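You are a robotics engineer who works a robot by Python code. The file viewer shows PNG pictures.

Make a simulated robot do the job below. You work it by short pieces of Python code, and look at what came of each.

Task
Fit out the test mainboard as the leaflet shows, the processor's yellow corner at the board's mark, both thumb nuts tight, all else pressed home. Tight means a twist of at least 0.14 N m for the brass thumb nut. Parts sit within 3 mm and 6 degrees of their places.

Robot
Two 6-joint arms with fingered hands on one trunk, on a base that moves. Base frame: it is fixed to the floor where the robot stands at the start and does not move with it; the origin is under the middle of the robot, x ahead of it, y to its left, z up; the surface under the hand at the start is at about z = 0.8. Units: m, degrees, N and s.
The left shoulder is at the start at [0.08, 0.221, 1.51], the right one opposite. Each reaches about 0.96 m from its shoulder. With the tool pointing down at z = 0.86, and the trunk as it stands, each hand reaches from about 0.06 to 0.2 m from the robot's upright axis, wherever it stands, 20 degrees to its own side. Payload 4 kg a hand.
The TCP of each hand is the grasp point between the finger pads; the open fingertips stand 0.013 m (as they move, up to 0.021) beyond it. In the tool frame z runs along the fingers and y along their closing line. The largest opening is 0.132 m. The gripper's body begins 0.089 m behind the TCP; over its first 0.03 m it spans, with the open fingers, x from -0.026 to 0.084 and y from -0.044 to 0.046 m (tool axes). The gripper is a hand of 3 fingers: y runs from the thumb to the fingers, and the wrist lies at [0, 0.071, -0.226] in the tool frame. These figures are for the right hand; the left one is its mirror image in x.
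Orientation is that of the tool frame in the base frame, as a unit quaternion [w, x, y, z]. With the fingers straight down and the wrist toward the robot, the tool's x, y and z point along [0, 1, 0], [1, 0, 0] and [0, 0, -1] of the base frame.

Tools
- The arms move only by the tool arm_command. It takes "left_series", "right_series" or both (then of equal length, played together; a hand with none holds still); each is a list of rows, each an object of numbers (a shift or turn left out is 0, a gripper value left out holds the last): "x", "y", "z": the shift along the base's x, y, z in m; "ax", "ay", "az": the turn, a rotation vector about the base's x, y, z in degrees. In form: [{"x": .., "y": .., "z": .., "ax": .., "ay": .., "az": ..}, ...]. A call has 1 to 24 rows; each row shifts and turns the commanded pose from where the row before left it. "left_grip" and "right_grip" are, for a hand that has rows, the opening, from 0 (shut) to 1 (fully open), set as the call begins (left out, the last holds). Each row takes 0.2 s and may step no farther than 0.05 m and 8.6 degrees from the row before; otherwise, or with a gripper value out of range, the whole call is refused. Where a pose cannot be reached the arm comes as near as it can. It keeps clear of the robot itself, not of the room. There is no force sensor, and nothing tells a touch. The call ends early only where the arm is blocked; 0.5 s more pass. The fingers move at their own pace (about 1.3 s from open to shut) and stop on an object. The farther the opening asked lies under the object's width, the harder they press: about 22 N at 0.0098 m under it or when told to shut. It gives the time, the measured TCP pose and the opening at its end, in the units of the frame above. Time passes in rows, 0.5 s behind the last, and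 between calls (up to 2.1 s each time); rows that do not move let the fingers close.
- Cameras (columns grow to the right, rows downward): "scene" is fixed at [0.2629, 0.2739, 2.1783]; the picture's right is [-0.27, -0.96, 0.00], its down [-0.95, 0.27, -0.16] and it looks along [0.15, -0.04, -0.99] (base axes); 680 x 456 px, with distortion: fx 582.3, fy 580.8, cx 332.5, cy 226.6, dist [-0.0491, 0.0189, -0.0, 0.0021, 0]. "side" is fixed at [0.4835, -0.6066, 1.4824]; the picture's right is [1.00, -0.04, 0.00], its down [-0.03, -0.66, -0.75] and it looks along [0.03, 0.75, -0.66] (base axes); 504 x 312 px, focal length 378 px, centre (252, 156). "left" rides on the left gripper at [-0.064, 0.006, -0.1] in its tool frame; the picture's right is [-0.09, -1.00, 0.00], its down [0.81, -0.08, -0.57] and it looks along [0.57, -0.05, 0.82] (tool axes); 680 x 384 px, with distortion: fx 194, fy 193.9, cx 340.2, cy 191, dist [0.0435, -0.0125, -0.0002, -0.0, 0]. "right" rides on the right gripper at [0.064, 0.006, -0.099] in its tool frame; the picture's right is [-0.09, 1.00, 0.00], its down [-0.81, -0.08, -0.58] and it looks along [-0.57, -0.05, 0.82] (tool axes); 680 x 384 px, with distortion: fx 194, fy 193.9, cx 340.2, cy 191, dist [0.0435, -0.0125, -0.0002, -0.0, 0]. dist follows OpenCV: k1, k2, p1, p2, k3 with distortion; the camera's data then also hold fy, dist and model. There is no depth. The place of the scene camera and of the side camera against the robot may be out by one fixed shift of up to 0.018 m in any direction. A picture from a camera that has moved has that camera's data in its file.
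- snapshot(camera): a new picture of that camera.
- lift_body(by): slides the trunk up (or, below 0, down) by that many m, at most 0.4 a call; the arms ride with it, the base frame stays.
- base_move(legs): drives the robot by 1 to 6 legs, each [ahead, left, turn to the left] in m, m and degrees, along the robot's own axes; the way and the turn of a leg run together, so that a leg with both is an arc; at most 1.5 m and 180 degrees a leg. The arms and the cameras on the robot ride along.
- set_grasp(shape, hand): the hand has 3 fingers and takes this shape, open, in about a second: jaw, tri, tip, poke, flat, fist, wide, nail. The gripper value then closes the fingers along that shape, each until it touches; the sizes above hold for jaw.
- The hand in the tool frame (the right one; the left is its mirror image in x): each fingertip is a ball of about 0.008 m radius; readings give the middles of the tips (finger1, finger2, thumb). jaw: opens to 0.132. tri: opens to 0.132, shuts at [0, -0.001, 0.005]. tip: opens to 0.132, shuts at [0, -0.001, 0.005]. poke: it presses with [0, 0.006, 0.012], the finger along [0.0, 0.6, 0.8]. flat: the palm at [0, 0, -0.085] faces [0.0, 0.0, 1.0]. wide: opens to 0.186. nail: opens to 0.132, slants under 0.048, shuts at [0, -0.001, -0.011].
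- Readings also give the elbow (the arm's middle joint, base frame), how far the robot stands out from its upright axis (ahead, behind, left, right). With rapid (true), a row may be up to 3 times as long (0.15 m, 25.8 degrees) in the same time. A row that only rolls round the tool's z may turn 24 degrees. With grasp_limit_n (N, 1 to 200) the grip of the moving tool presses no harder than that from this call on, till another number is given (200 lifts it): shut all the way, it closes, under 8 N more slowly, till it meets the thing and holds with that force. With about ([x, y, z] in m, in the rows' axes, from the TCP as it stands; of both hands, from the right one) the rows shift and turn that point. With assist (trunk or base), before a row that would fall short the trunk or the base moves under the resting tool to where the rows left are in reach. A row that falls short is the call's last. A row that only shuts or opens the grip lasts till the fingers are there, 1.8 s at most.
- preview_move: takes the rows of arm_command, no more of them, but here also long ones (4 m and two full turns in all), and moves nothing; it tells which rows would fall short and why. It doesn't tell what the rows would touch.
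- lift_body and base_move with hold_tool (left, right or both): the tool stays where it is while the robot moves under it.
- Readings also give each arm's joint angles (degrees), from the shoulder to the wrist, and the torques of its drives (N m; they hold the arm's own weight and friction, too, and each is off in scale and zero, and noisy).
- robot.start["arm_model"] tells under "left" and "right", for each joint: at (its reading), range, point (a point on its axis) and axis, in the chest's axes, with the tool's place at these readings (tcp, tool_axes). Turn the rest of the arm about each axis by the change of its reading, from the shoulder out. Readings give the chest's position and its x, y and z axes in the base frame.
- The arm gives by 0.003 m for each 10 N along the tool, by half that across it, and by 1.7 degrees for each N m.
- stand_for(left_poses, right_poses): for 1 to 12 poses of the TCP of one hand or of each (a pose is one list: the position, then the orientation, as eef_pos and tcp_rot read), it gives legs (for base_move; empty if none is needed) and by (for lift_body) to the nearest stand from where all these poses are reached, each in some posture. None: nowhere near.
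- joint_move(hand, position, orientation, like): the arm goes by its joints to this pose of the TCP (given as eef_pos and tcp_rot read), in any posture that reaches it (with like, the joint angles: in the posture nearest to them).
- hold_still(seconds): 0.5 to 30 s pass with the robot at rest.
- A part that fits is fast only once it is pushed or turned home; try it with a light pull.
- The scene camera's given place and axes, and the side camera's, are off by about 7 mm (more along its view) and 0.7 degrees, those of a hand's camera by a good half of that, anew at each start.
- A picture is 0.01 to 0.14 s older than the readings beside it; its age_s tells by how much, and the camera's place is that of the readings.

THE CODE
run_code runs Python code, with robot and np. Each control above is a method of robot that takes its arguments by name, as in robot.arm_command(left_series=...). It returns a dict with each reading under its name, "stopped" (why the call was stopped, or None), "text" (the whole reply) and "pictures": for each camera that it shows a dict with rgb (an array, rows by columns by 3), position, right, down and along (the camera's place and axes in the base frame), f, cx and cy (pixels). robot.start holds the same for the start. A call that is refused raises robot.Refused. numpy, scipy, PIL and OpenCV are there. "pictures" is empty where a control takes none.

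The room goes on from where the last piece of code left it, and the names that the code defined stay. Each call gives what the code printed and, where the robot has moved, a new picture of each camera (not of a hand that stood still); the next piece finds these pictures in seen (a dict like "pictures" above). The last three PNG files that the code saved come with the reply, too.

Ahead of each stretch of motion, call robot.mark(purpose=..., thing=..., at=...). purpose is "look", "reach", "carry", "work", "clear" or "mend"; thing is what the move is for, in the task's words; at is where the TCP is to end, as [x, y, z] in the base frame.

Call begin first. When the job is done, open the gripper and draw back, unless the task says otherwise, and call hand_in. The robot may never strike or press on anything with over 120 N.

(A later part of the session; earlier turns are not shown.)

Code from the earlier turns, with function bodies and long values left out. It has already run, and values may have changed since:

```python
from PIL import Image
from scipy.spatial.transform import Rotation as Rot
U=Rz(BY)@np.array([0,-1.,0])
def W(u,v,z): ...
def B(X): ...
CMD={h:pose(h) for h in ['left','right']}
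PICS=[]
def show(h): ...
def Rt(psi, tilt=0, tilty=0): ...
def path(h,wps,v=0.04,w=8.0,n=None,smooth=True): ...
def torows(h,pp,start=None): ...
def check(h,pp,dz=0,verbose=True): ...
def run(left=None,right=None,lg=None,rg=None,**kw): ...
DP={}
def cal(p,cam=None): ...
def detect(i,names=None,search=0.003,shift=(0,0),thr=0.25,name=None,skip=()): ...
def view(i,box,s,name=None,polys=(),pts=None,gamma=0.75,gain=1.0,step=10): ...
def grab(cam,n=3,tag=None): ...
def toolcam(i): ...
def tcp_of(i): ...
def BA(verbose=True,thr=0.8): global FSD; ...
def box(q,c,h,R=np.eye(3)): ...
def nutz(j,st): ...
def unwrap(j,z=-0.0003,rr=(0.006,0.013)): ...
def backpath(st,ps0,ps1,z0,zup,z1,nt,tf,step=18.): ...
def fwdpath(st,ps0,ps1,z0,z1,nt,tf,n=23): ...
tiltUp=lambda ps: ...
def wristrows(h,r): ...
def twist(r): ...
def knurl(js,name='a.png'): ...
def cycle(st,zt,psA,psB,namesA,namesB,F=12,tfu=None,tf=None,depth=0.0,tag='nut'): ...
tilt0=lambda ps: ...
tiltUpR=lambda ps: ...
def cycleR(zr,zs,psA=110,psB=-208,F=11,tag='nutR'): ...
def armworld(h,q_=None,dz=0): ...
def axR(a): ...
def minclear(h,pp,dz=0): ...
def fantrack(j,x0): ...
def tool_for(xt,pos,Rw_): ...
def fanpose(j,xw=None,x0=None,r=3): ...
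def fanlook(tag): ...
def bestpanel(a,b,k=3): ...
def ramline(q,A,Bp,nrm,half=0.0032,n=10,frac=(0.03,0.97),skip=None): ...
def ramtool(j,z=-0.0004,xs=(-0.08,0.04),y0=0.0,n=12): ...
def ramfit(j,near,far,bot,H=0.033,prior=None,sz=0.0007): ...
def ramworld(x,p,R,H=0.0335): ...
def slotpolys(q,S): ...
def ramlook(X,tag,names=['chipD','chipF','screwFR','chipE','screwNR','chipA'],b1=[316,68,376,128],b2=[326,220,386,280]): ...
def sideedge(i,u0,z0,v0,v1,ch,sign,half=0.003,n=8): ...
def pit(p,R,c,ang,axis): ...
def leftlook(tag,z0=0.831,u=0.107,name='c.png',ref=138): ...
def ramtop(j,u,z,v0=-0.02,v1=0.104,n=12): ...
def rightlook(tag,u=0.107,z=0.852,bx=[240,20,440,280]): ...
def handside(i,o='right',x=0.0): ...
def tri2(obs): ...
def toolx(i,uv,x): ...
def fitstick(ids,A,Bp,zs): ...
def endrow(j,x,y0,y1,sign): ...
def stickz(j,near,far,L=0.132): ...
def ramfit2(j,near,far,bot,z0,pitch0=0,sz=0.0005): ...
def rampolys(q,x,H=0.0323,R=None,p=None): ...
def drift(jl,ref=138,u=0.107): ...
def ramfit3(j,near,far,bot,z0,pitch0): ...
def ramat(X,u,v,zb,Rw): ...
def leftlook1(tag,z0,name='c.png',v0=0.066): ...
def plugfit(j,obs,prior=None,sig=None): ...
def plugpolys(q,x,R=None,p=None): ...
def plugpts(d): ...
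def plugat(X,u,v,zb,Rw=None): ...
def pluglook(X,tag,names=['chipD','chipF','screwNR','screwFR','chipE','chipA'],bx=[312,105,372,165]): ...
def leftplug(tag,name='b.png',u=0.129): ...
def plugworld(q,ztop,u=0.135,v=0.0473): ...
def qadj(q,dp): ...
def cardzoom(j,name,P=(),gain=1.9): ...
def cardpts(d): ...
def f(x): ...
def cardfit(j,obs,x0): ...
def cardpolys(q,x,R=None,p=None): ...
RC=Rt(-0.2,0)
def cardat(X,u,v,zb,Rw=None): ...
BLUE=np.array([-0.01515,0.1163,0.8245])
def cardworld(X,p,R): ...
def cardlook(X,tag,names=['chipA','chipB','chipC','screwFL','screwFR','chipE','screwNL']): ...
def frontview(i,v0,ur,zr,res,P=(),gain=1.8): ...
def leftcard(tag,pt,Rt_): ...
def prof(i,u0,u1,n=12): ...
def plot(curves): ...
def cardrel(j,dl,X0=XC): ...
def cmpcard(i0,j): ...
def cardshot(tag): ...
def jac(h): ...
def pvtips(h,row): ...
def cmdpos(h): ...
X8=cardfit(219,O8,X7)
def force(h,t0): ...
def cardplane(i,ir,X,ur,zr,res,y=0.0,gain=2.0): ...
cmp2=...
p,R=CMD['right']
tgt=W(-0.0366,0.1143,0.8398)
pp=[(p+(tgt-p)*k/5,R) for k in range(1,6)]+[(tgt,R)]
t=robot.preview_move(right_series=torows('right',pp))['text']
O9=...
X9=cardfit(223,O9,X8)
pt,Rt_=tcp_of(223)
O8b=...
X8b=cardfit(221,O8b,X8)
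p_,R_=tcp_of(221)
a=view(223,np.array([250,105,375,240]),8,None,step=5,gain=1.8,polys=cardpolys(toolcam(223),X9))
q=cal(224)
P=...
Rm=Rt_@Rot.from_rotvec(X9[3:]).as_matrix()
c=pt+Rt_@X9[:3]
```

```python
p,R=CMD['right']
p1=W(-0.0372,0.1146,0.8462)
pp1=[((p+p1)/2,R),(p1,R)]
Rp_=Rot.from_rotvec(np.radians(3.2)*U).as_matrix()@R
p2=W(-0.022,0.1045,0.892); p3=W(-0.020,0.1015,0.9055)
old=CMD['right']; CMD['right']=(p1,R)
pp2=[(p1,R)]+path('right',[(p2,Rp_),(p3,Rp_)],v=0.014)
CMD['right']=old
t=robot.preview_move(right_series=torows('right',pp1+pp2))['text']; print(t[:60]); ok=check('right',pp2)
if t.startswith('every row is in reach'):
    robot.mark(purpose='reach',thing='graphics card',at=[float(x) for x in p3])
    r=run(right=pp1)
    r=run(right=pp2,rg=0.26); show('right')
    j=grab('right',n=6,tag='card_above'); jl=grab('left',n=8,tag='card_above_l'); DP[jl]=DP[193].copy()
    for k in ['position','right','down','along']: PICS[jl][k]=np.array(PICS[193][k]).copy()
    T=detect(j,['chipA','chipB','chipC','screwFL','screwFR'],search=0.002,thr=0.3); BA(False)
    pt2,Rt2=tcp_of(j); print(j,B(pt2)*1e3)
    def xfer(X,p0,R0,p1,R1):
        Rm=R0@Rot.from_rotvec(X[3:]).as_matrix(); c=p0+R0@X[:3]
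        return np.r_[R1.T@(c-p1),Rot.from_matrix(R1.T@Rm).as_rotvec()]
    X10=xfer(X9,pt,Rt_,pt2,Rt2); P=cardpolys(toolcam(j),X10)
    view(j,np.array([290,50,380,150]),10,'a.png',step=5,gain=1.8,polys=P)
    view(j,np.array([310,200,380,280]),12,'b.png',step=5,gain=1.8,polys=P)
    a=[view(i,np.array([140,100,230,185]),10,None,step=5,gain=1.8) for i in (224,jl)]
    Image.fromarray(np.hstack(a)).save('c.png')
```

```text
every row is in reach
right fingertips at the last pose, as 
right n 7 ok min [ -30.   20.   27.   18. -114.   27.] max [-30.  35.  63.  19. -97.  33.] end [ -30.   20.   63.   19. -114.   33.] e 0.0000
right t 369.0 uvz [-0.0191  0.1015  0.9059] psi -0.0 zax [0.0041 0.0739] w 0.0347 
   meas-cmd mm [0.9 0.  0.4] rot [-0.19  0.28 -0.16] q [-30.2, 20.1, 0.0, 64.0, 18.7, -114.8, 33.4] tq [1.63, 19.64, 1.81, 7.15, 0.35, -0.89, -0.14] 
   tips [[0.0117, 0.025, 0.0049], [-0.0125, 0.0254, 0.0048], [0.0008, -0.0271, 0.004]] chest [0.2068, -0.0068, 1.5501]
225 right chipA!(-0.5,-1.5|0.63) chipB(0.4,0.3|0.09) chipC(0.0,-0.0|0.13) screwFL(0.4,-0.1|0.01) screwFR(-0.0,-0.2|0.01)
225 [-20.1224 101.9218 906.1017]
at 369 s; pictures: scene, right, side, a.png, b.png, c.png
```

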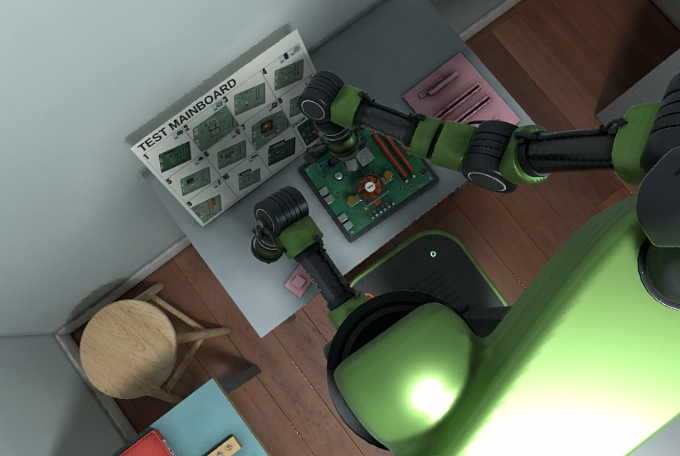

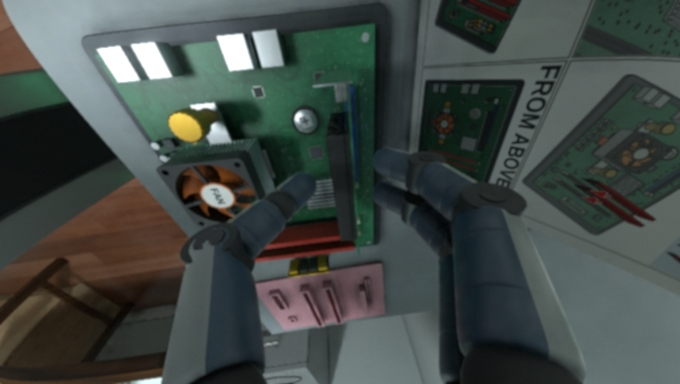

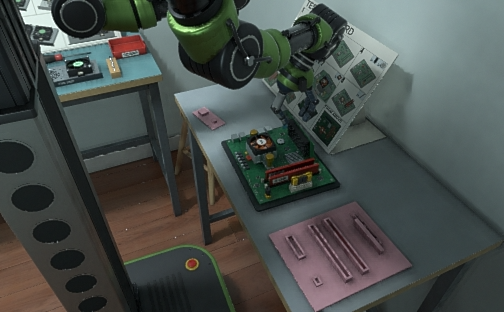

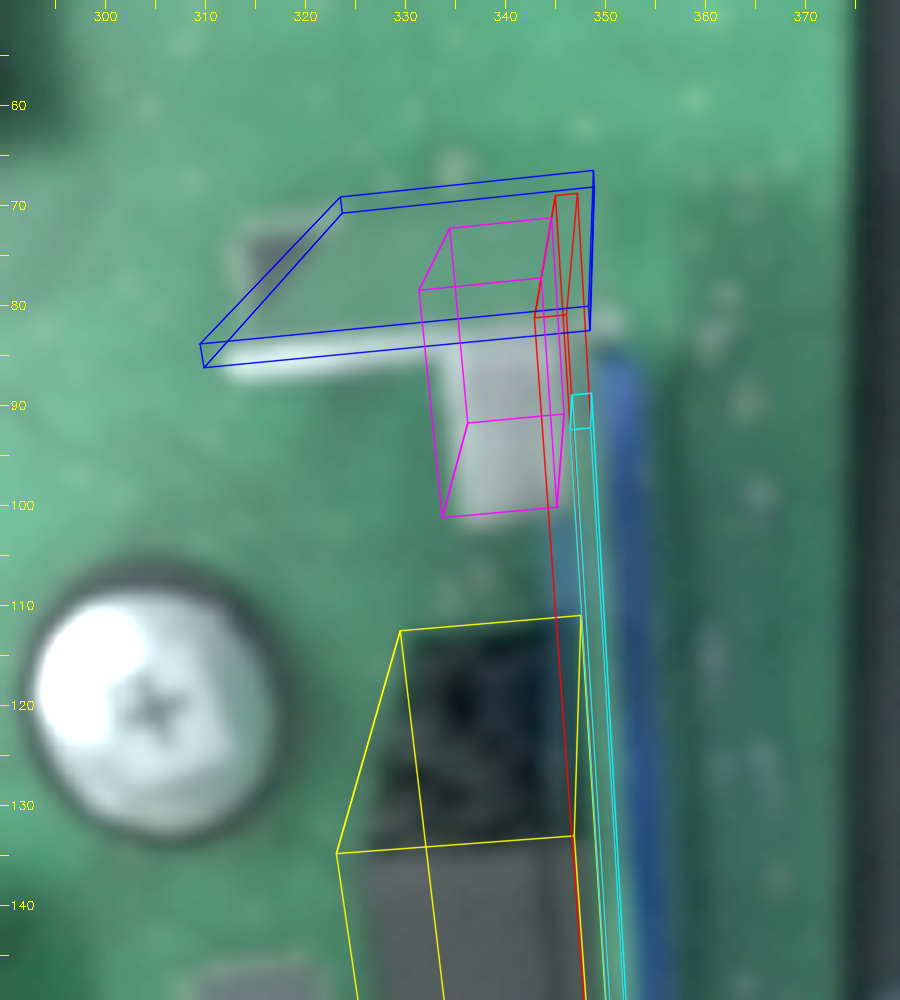

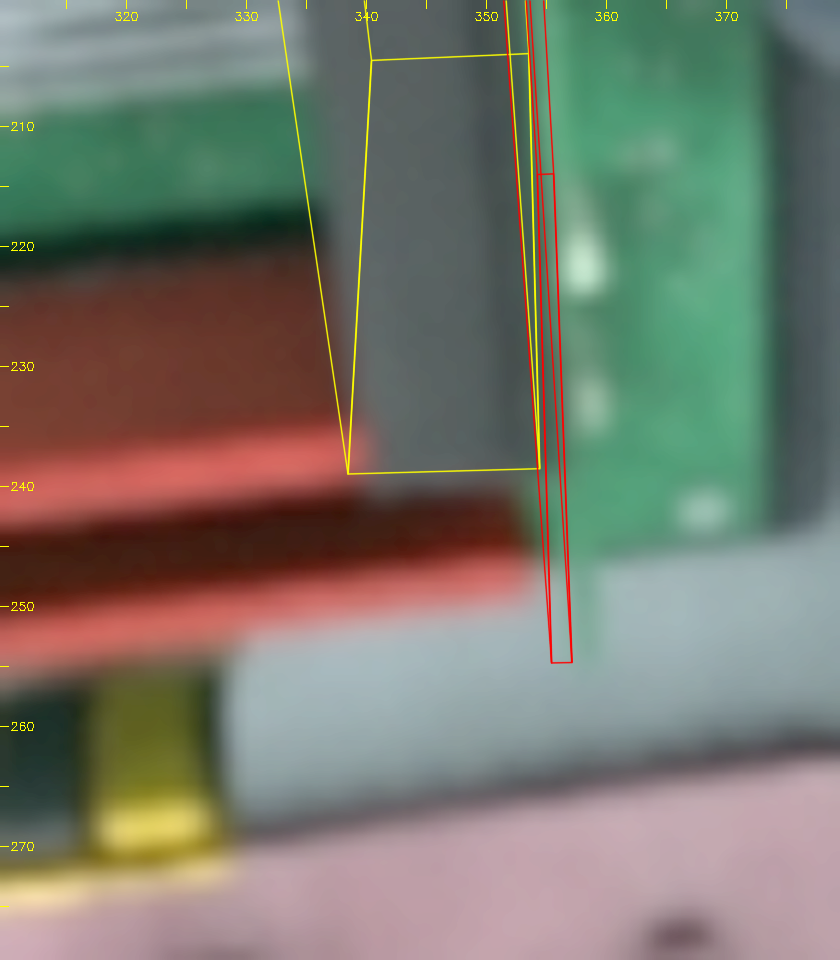

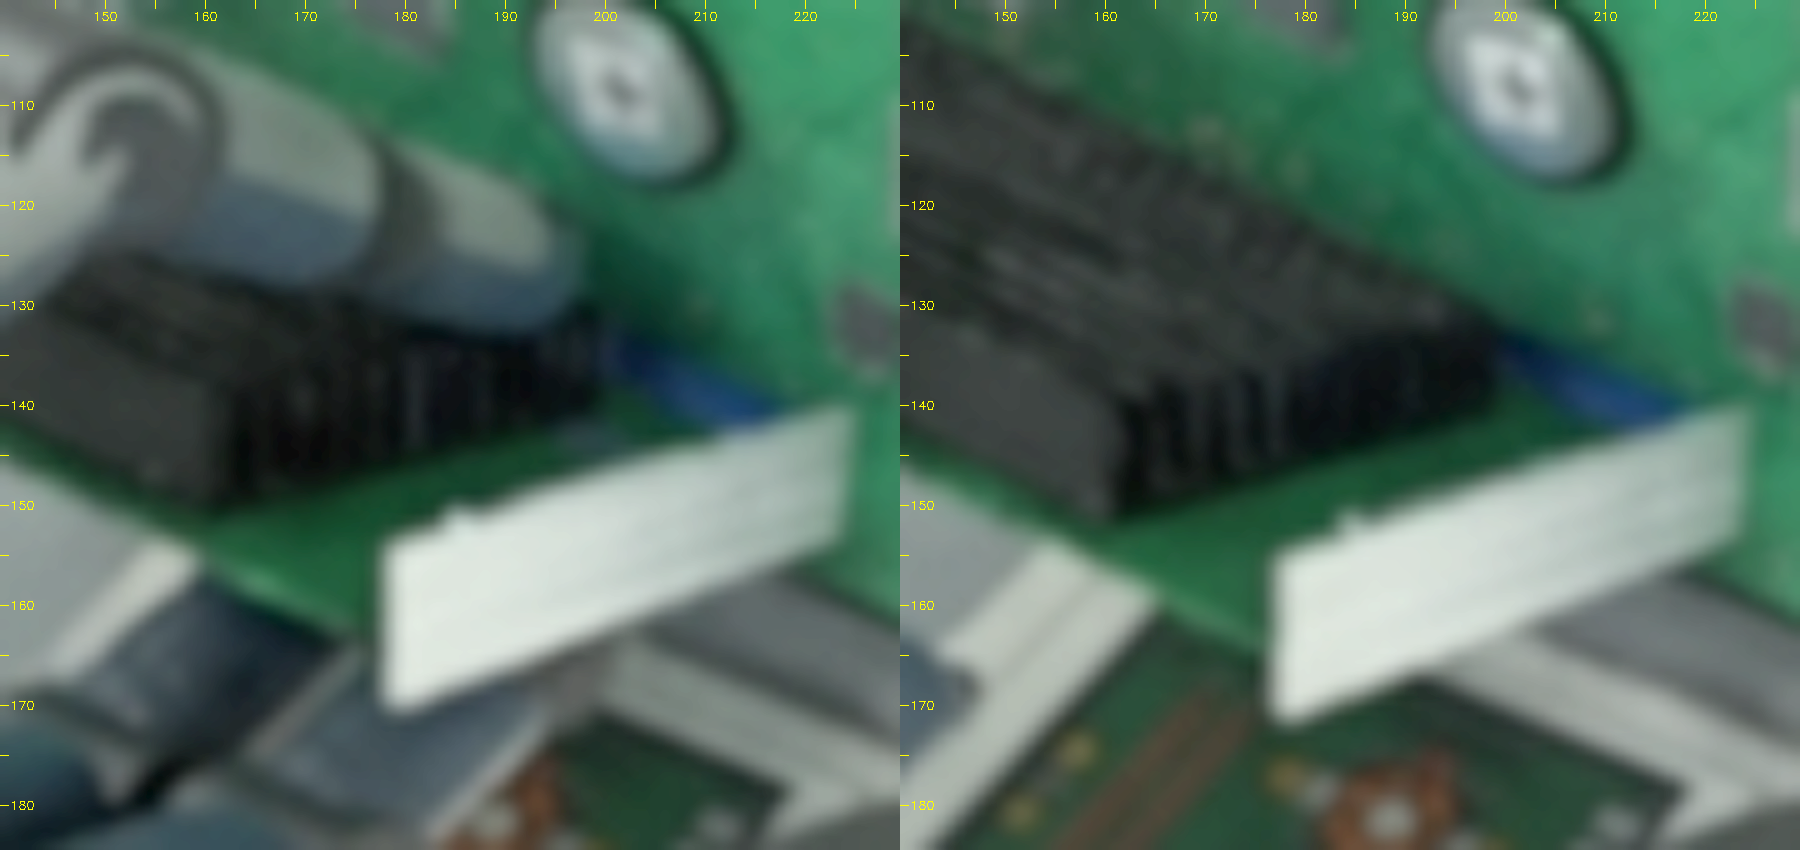

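```python
p,R=CMD['right']
p1=W(-0.0205,0.1010,0.8995); p2=W(-0.0205,0.1078,0.8965)
pp=[(p,R)]+path('right',[(p1,R),(p2,R)],v=[0.003,0.002],smooth=False)+[(p2,R)]
t=robot.preview_move(right_series=torows('right',pp))['text']; print(t[:60]); ok=check('right',pp)
def topshot(tag,X,pr):
    j=grab('right',n=6,tag=tag); jl=grab('left',n=8,tag=tag+'_l'); DP[jl]=DP[193].copy()
    for k in ['position','right','down','along']: PICS[jl][k]=np.array(PICS[193][k]).copy()
    T=detect(j,['chipB','chipC','screwFL','screwFR'],search=0.002,thr=0.3); BA(False)
    pt2,Rt2=tcp_of(j); print(j,jl,'tcp',B(pt2)*1e3,'cmd',B(CMD['right'][0])*1e3)
    return j,jl,pt2,Rt2
def cmp3(ii):
    Image.fromarray(np.hstack([view(i,np.array([300,55,380,150]),11,None,step=5,gain=1.8) for i in ii])).save('a.png')
    Image.fromarray(np.hstack([view(i,np.array([315,200,385,275]),12,None,step=5,gain=1.8) for i in ii])).save('b.png')
    Image.fromarray(np.hstack([view(i+1,np.array([140,100,235,190]),10,None,step=5,gain=1.8) for i in ii])).save('c.png')
if t.startswith('every row is in reach'):
    robot.mark(purpose='work',thing='graphics card',at=[float(x) for x in p2])
    r=run(right=pp,rg=0.0,grasp_limit_n=200); show('right'); T0q=[1.63,21.0,1.81,7.15,0.35,-0.6,-0.2]; force('right',T0q)
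    j,jl,pt3,Rt3=topshot('card_top1',X10,None); cmp3((225,j))
```

```text
every row is in reach
right fingertips at the last pose, as 
right n 8 ok min [ -30.   20.   60.   18. -115.   32.] max [ -30.   22.   64.   19. -113.   33.] end [ -30.   22.   60.   18. -113.   32.] e 0.0000
right t 371.8 uvz [-0.0191  0.1078  0.8982] psi -0.0 zax [0.0057 0.075 ] w 0.0 
   meas-cmd mm [ 1.4 -0.   1.7] rot [-0.26  0.19 -0.17] q [-29.8, 21.4, 0.0, 60.8, 18.2, -113.0, 32.4] tq [0.68, 19.46, 2.28, 6.02, 0.27, -0.09, -0.33] 
   tips [[0.0119, 0.001, 0.0031], [-0.0125, 0.0022, 0.004], [-0.0001, -0.001, 0.0015]] chest [0.2064, -0.0071, 1.5501]
F uvz [-2.1  0.3 -5.2] res [-0.2  0.  -0.  -0.4 -0.   0.1]
227 right chipB(0.5,0.3|0.04) chipC(0.4,0.1|0.15) screwFL(0.6,0.1|0.00) screwFR(0.6,-0.5|0.01)
227 228 tcp [-19.974  107.7466 899.1693] cmd [-20.5 107.8 896.5]
at 372 s; pictures: scene, right, side, a.png, b.png, c.png
```

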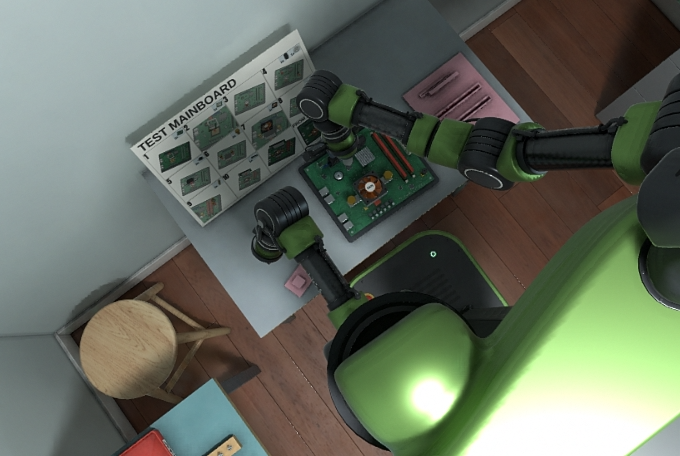

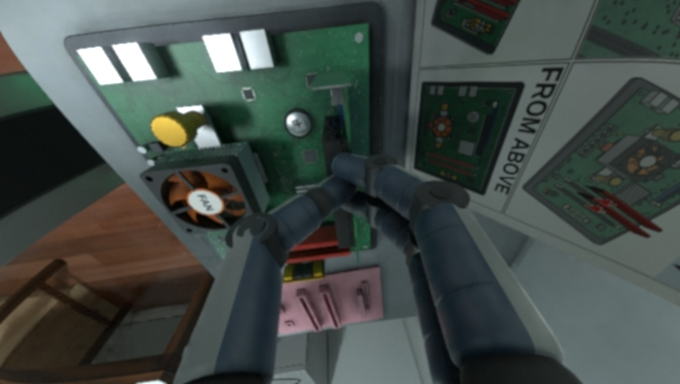

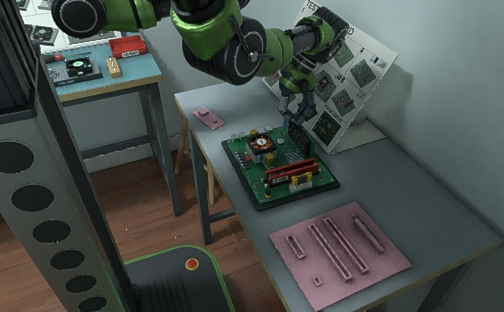

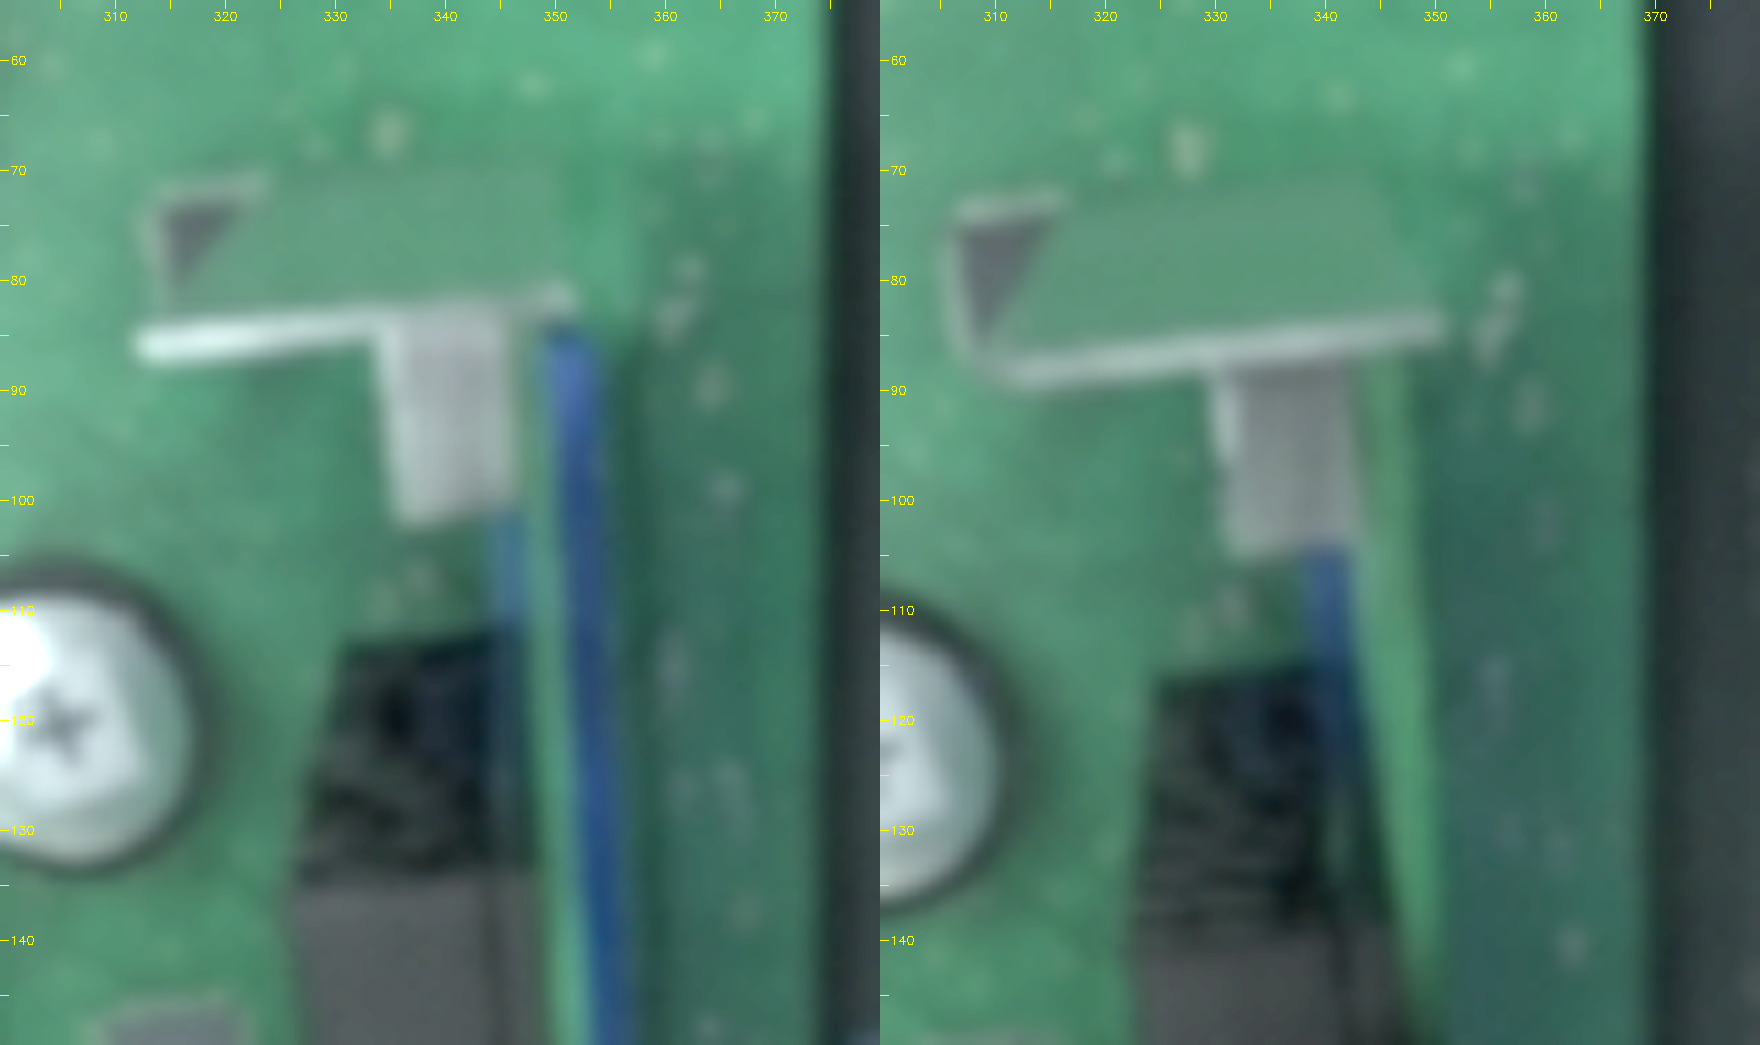

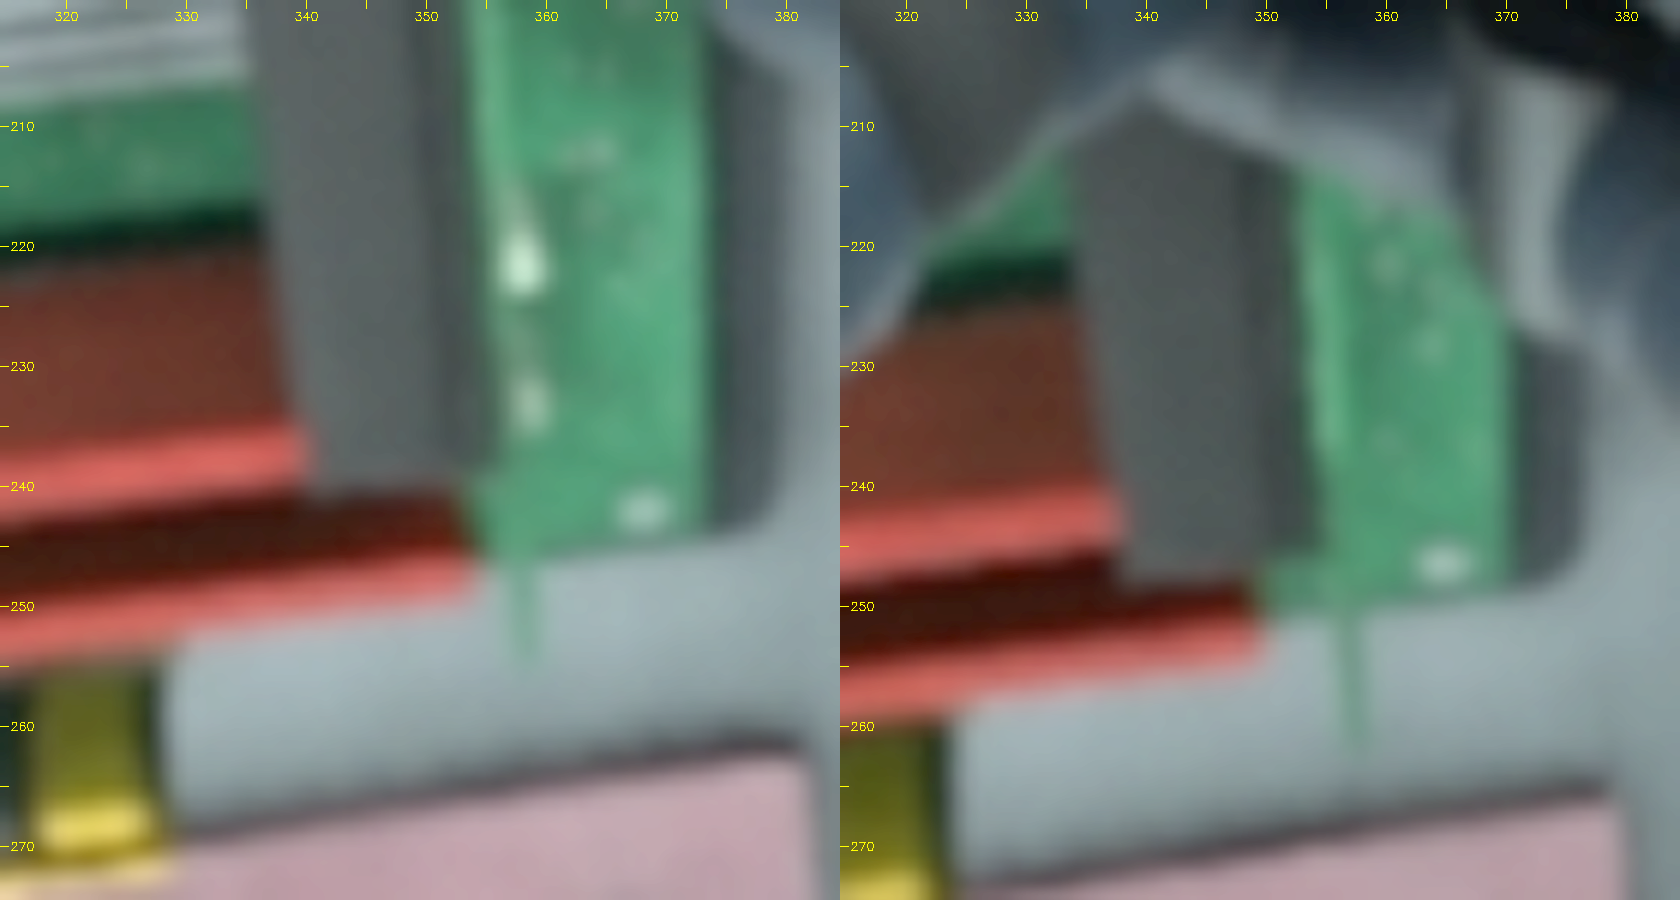

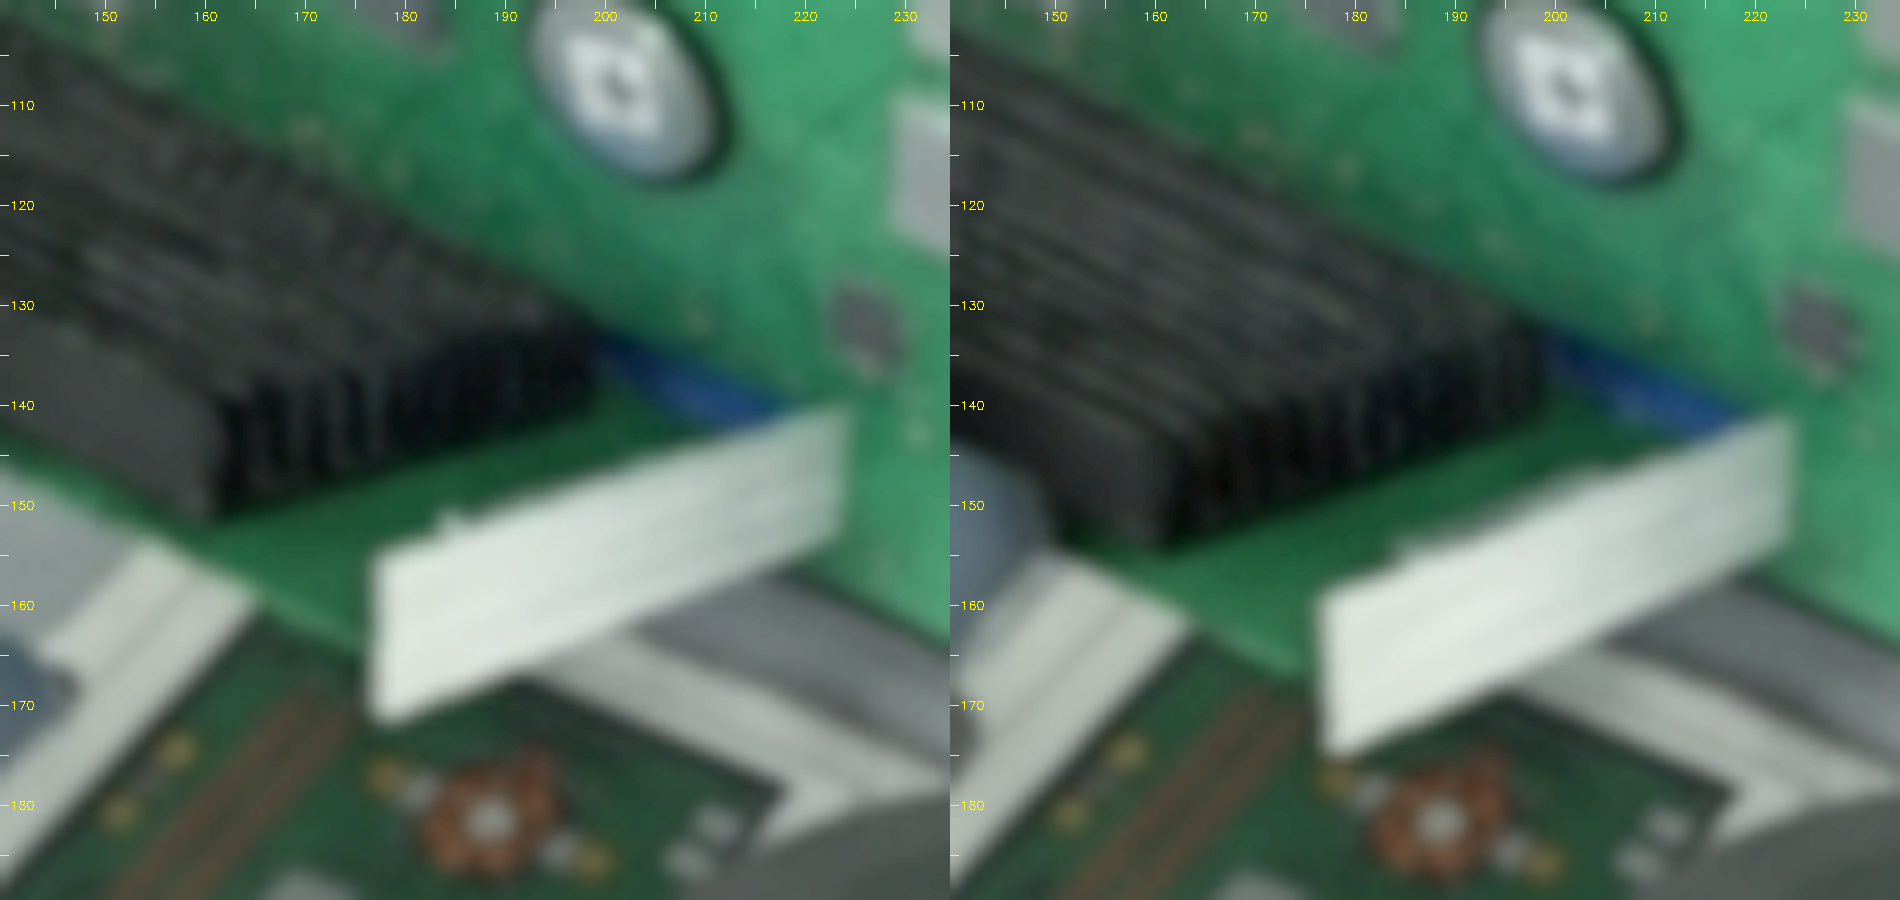

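```python
O11={'btn':(310.5,89),'btf':(350.7,84),'ftnl':(322,141.3),'ftbl':(346.8,138.3),'fbnl':(324.5,116.7),'ftnr':(338,248.3),'ftbr':(355,246),'ptr':(357.5,263),'ptrn':(331.5,105.7)}
X11=cardfit(227,O11,xfer(X9,pt,Rt_,pt3,Rt3)); cardworld(X11,pt3,Rt3)
p,R=CMD['right']
p2=W(-0.0205,0.1092,0.8875)
pp=path('right',[(p2,R)],v=0.002,smooth=False)+[(p2,R)]
robot.mark(purpose='work',thing='graphics card',at=[float(x) for x in p2])
r=run(right=pp); show('right'); force('right',T0q)
j,jl,pt4,Rt4=topshot('card_top2',X10,None); cmp3((227,j))
```

```text
card in tool mm [23.81  3.9  14.08] deg [2.37 1.18 0.55] res [-1.  -0.2  0.2  0.3  0.2 -0.4  0.5  0.  -0.5  0.6  0.3 -0.4 -0.1  0.3 -0.3 -0.1  0.6 -0.1]
conn left [-57.82 115.7  821.33] right [ 26.66 115.03 819.85] lean deg -1.90
right t 373.2 uvz [-0.0212  0.1102  0.8942] psi 0.1 zax [-0.0006  0.0804] w 0.0 
   meas-cmd mm [-0.7  1.   6.7] rot [ 0.18  0.02 -0.06] q [-29.7, 22.2, 0.0, 58.7, 18.0, -111.6, 31.7] tq [1.14, 11.13, 1.79, 2.82, -0.59, 0.53, -0.27] 
   tips [[0.0114, 0.0001, 0.0031], [-0.0122, 0.0005, 0.0031], [0.0004, -0.0014, 0.001]] chest [0.2045, -0.0069, 1.55]
F uvz [ -0.3  -0.4 -19.4] res [-0.3 -0.7  1.3 -0.5  0.3 -0. ]
229 right chipB(0.6,-0.2|0.04) chipC(0.5,-0.2|0.11) screwFL(0.6,-0.2|0.00) screwFR(0.8,-0.4|0.01)
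229 230 tcp [-21.1112 110.7847 894.8533] cmd [-20.5 109.2 887.5]
at 373 s; pictures: scene, right, side, a.png, b.png, c.png
```

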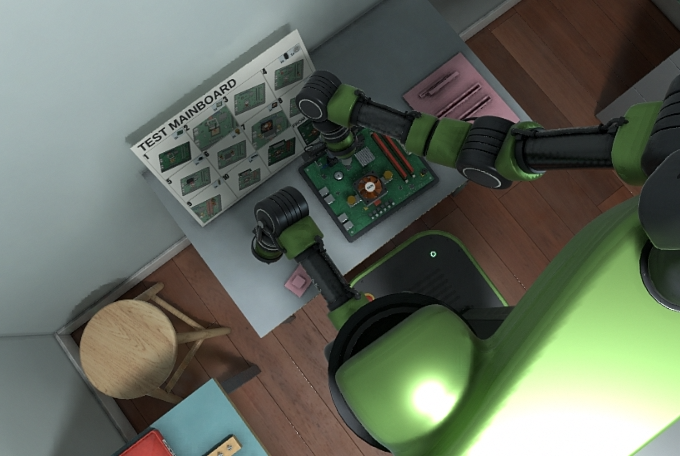

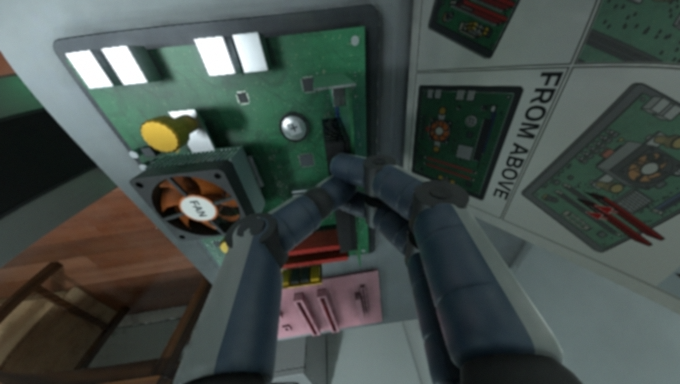

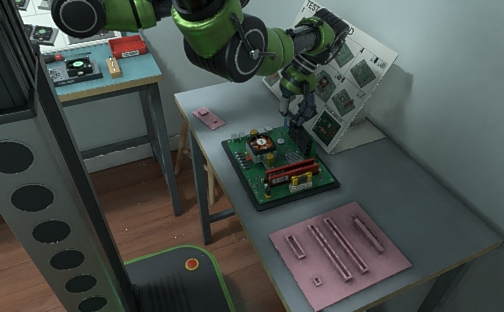

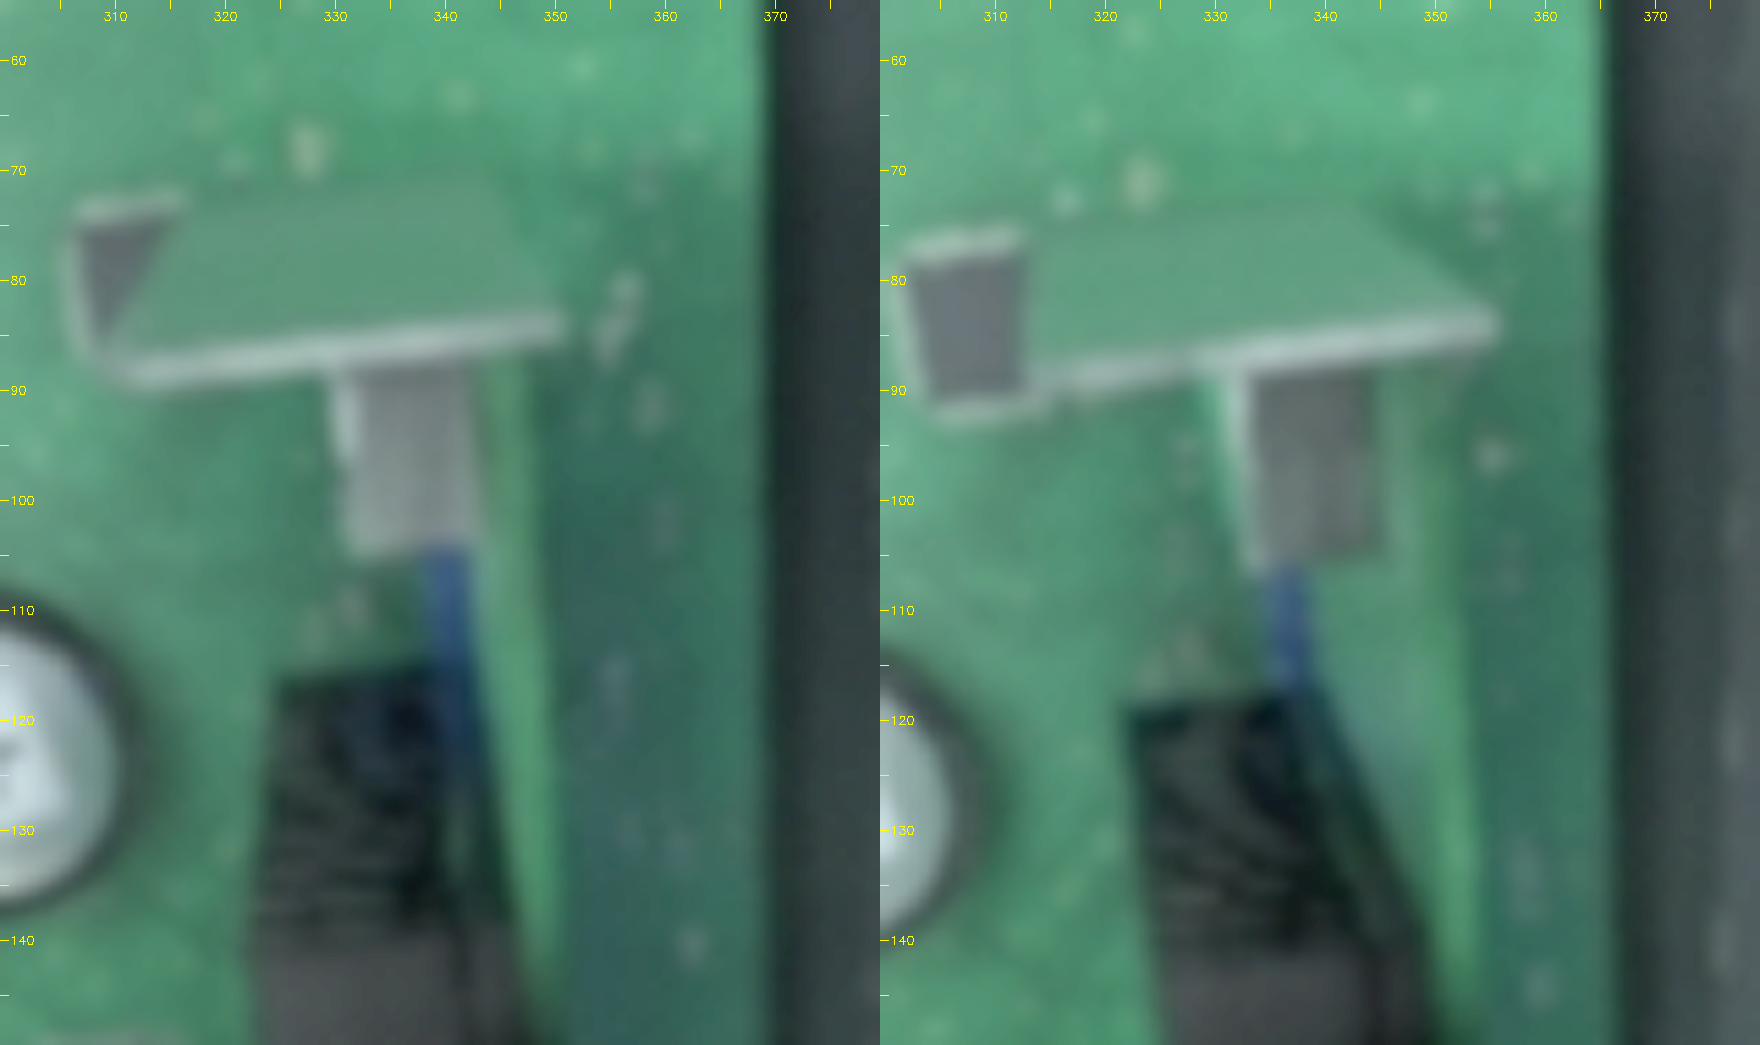

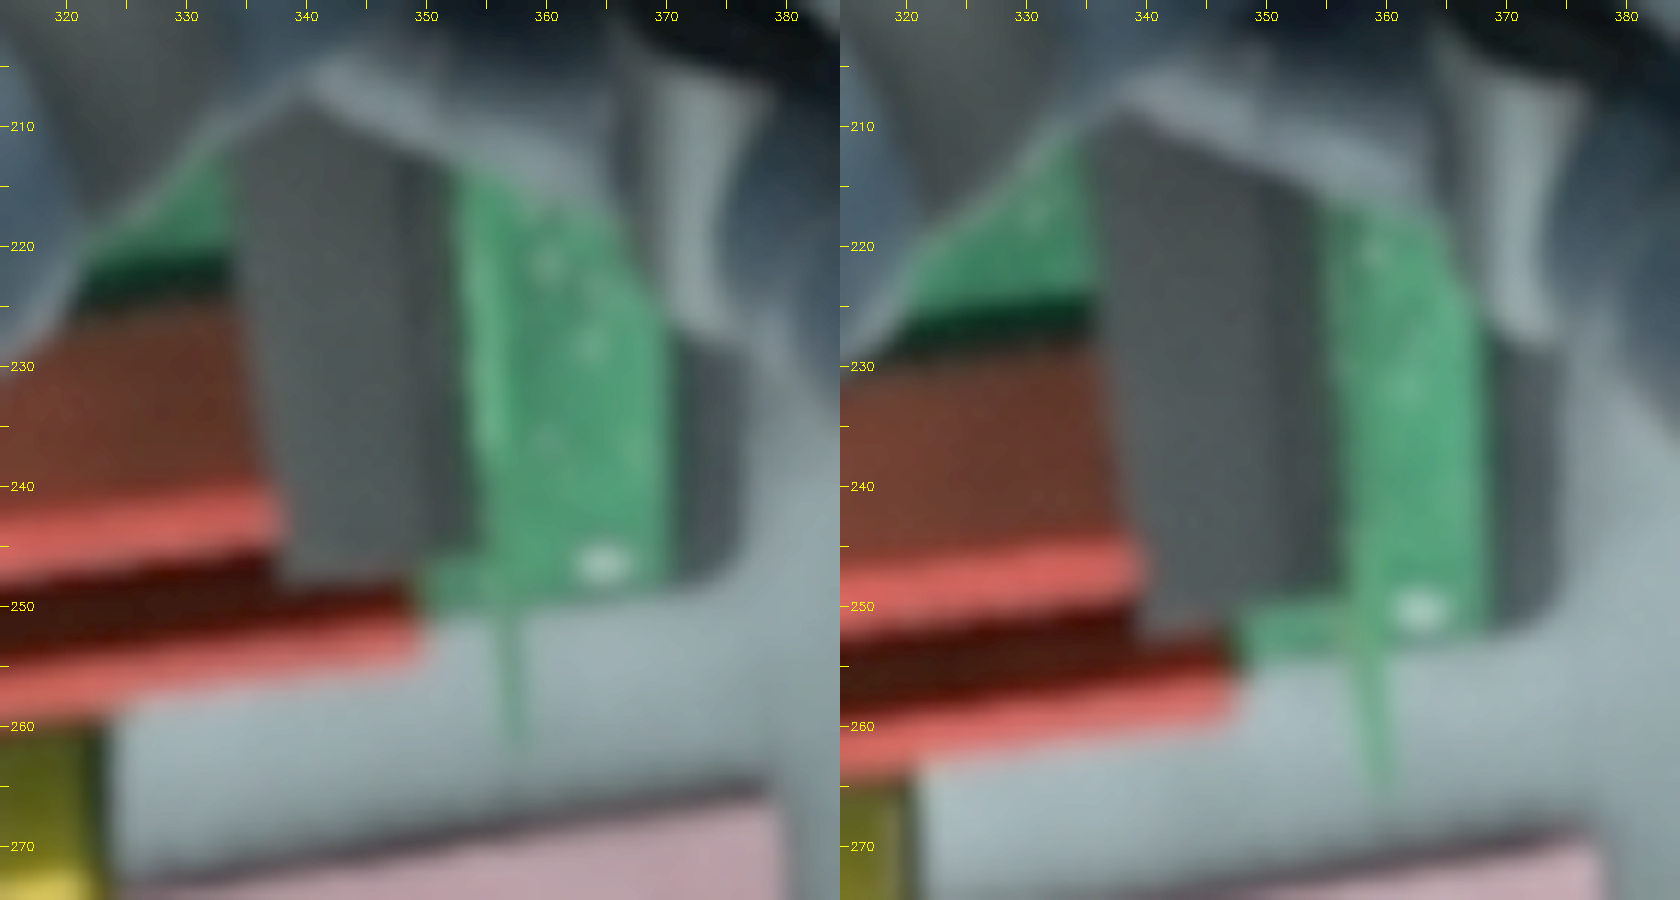

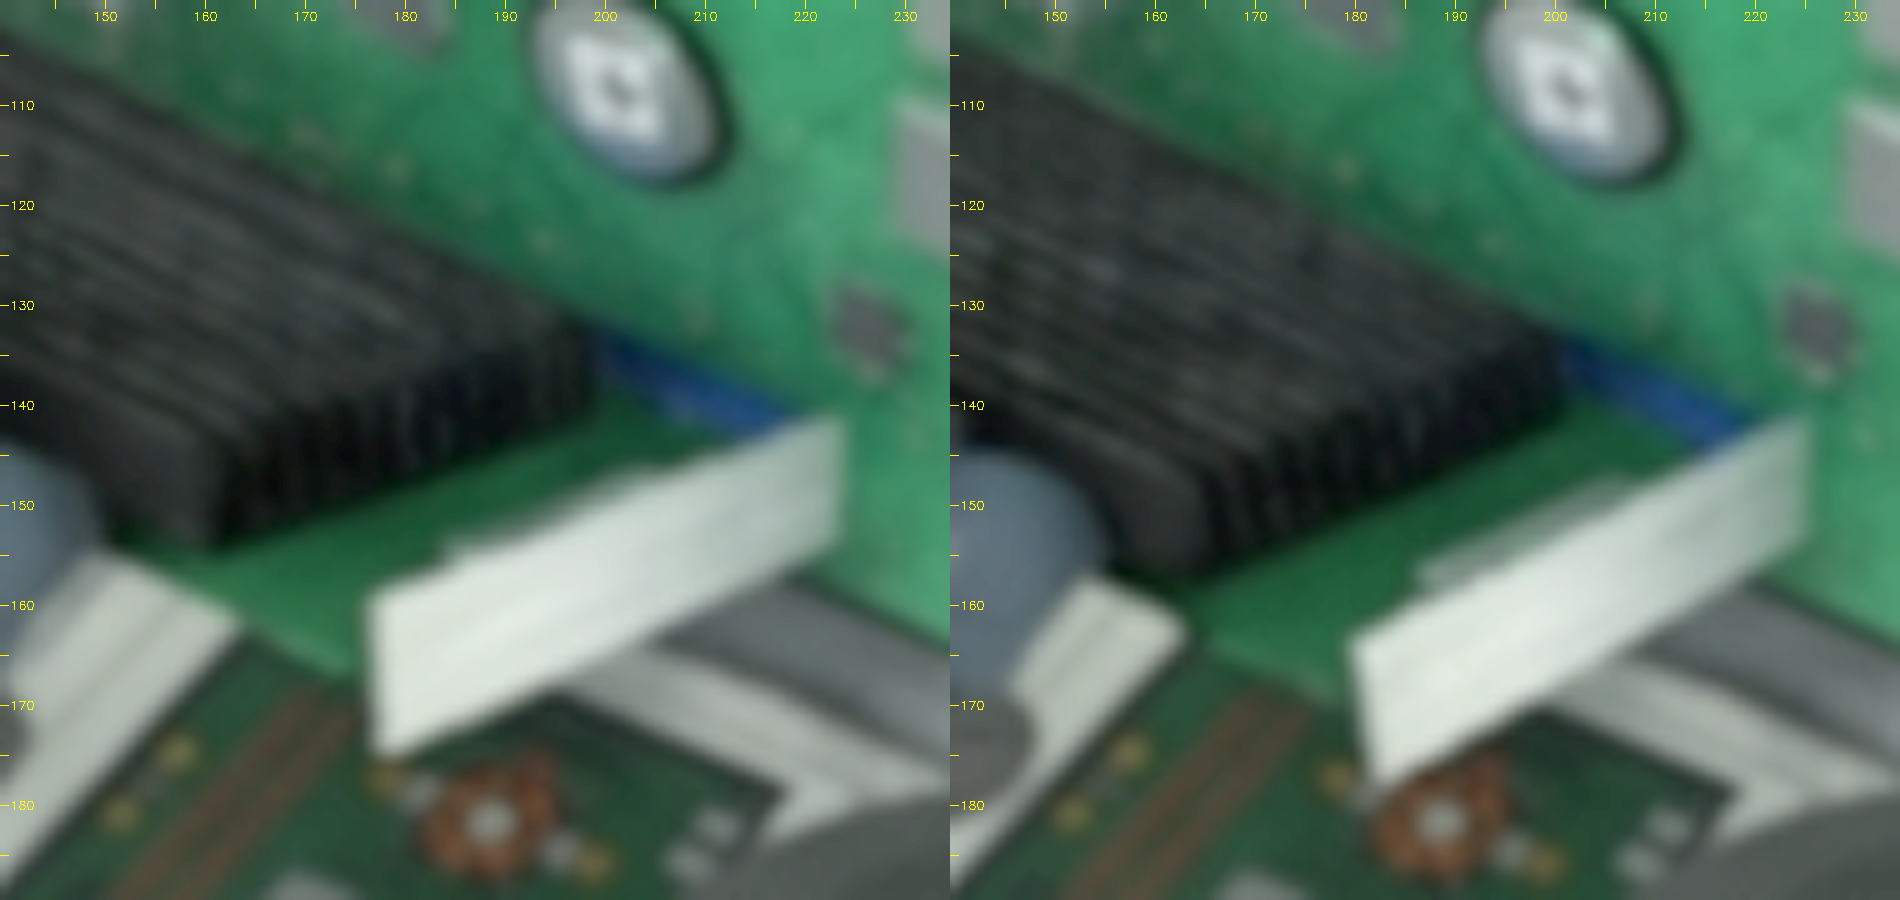

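```python
O12={'btn':(314.3,90),'btf':(355.5,84),'ptrn':(333.3,107),'fbnl':(321.7,119),'ftnl':(324.8,142),'ftbl':(349.8,138.5),'ftnr':(339.8,252.5),'ftbr':(357,249.3),'ptr':(359.7,266.5)}
X12=cardfit(229,O12,xfer(X11,pt3,Rt3,pt4,Rt4)); cardworld(X12,pt4,Rt4)
q=cal(230)
P=cardpolys(q,X12,Rt4,pt4)+[(box(q,W(*BLUE),[0.04285,0.001,0],RC),(0,255,0)),(box(q,W(*BLUE),[0.0455,0.0037,0],RC),(0,255,0))]
view(230,np.array([80,80,240,190]),11,'b.png',step=5,gain=1.8,polys=P);
```

```text
card in tool mm [23.58  5.32 12.81] deg [6.35 0.13 0.52] res [-0.3 -1.   0.2  0.1  0.3 -0.2 -0.   1.  -0.2  0.5  0.   0.8  0.3 -0.6 -0.1  0.  -0.1 -0.3]
conn left [-57.93 116.   818.3 ] right [ 26.57 115.4  817.99] lean deg 1.75
at 373 s; pictures: b.png
```

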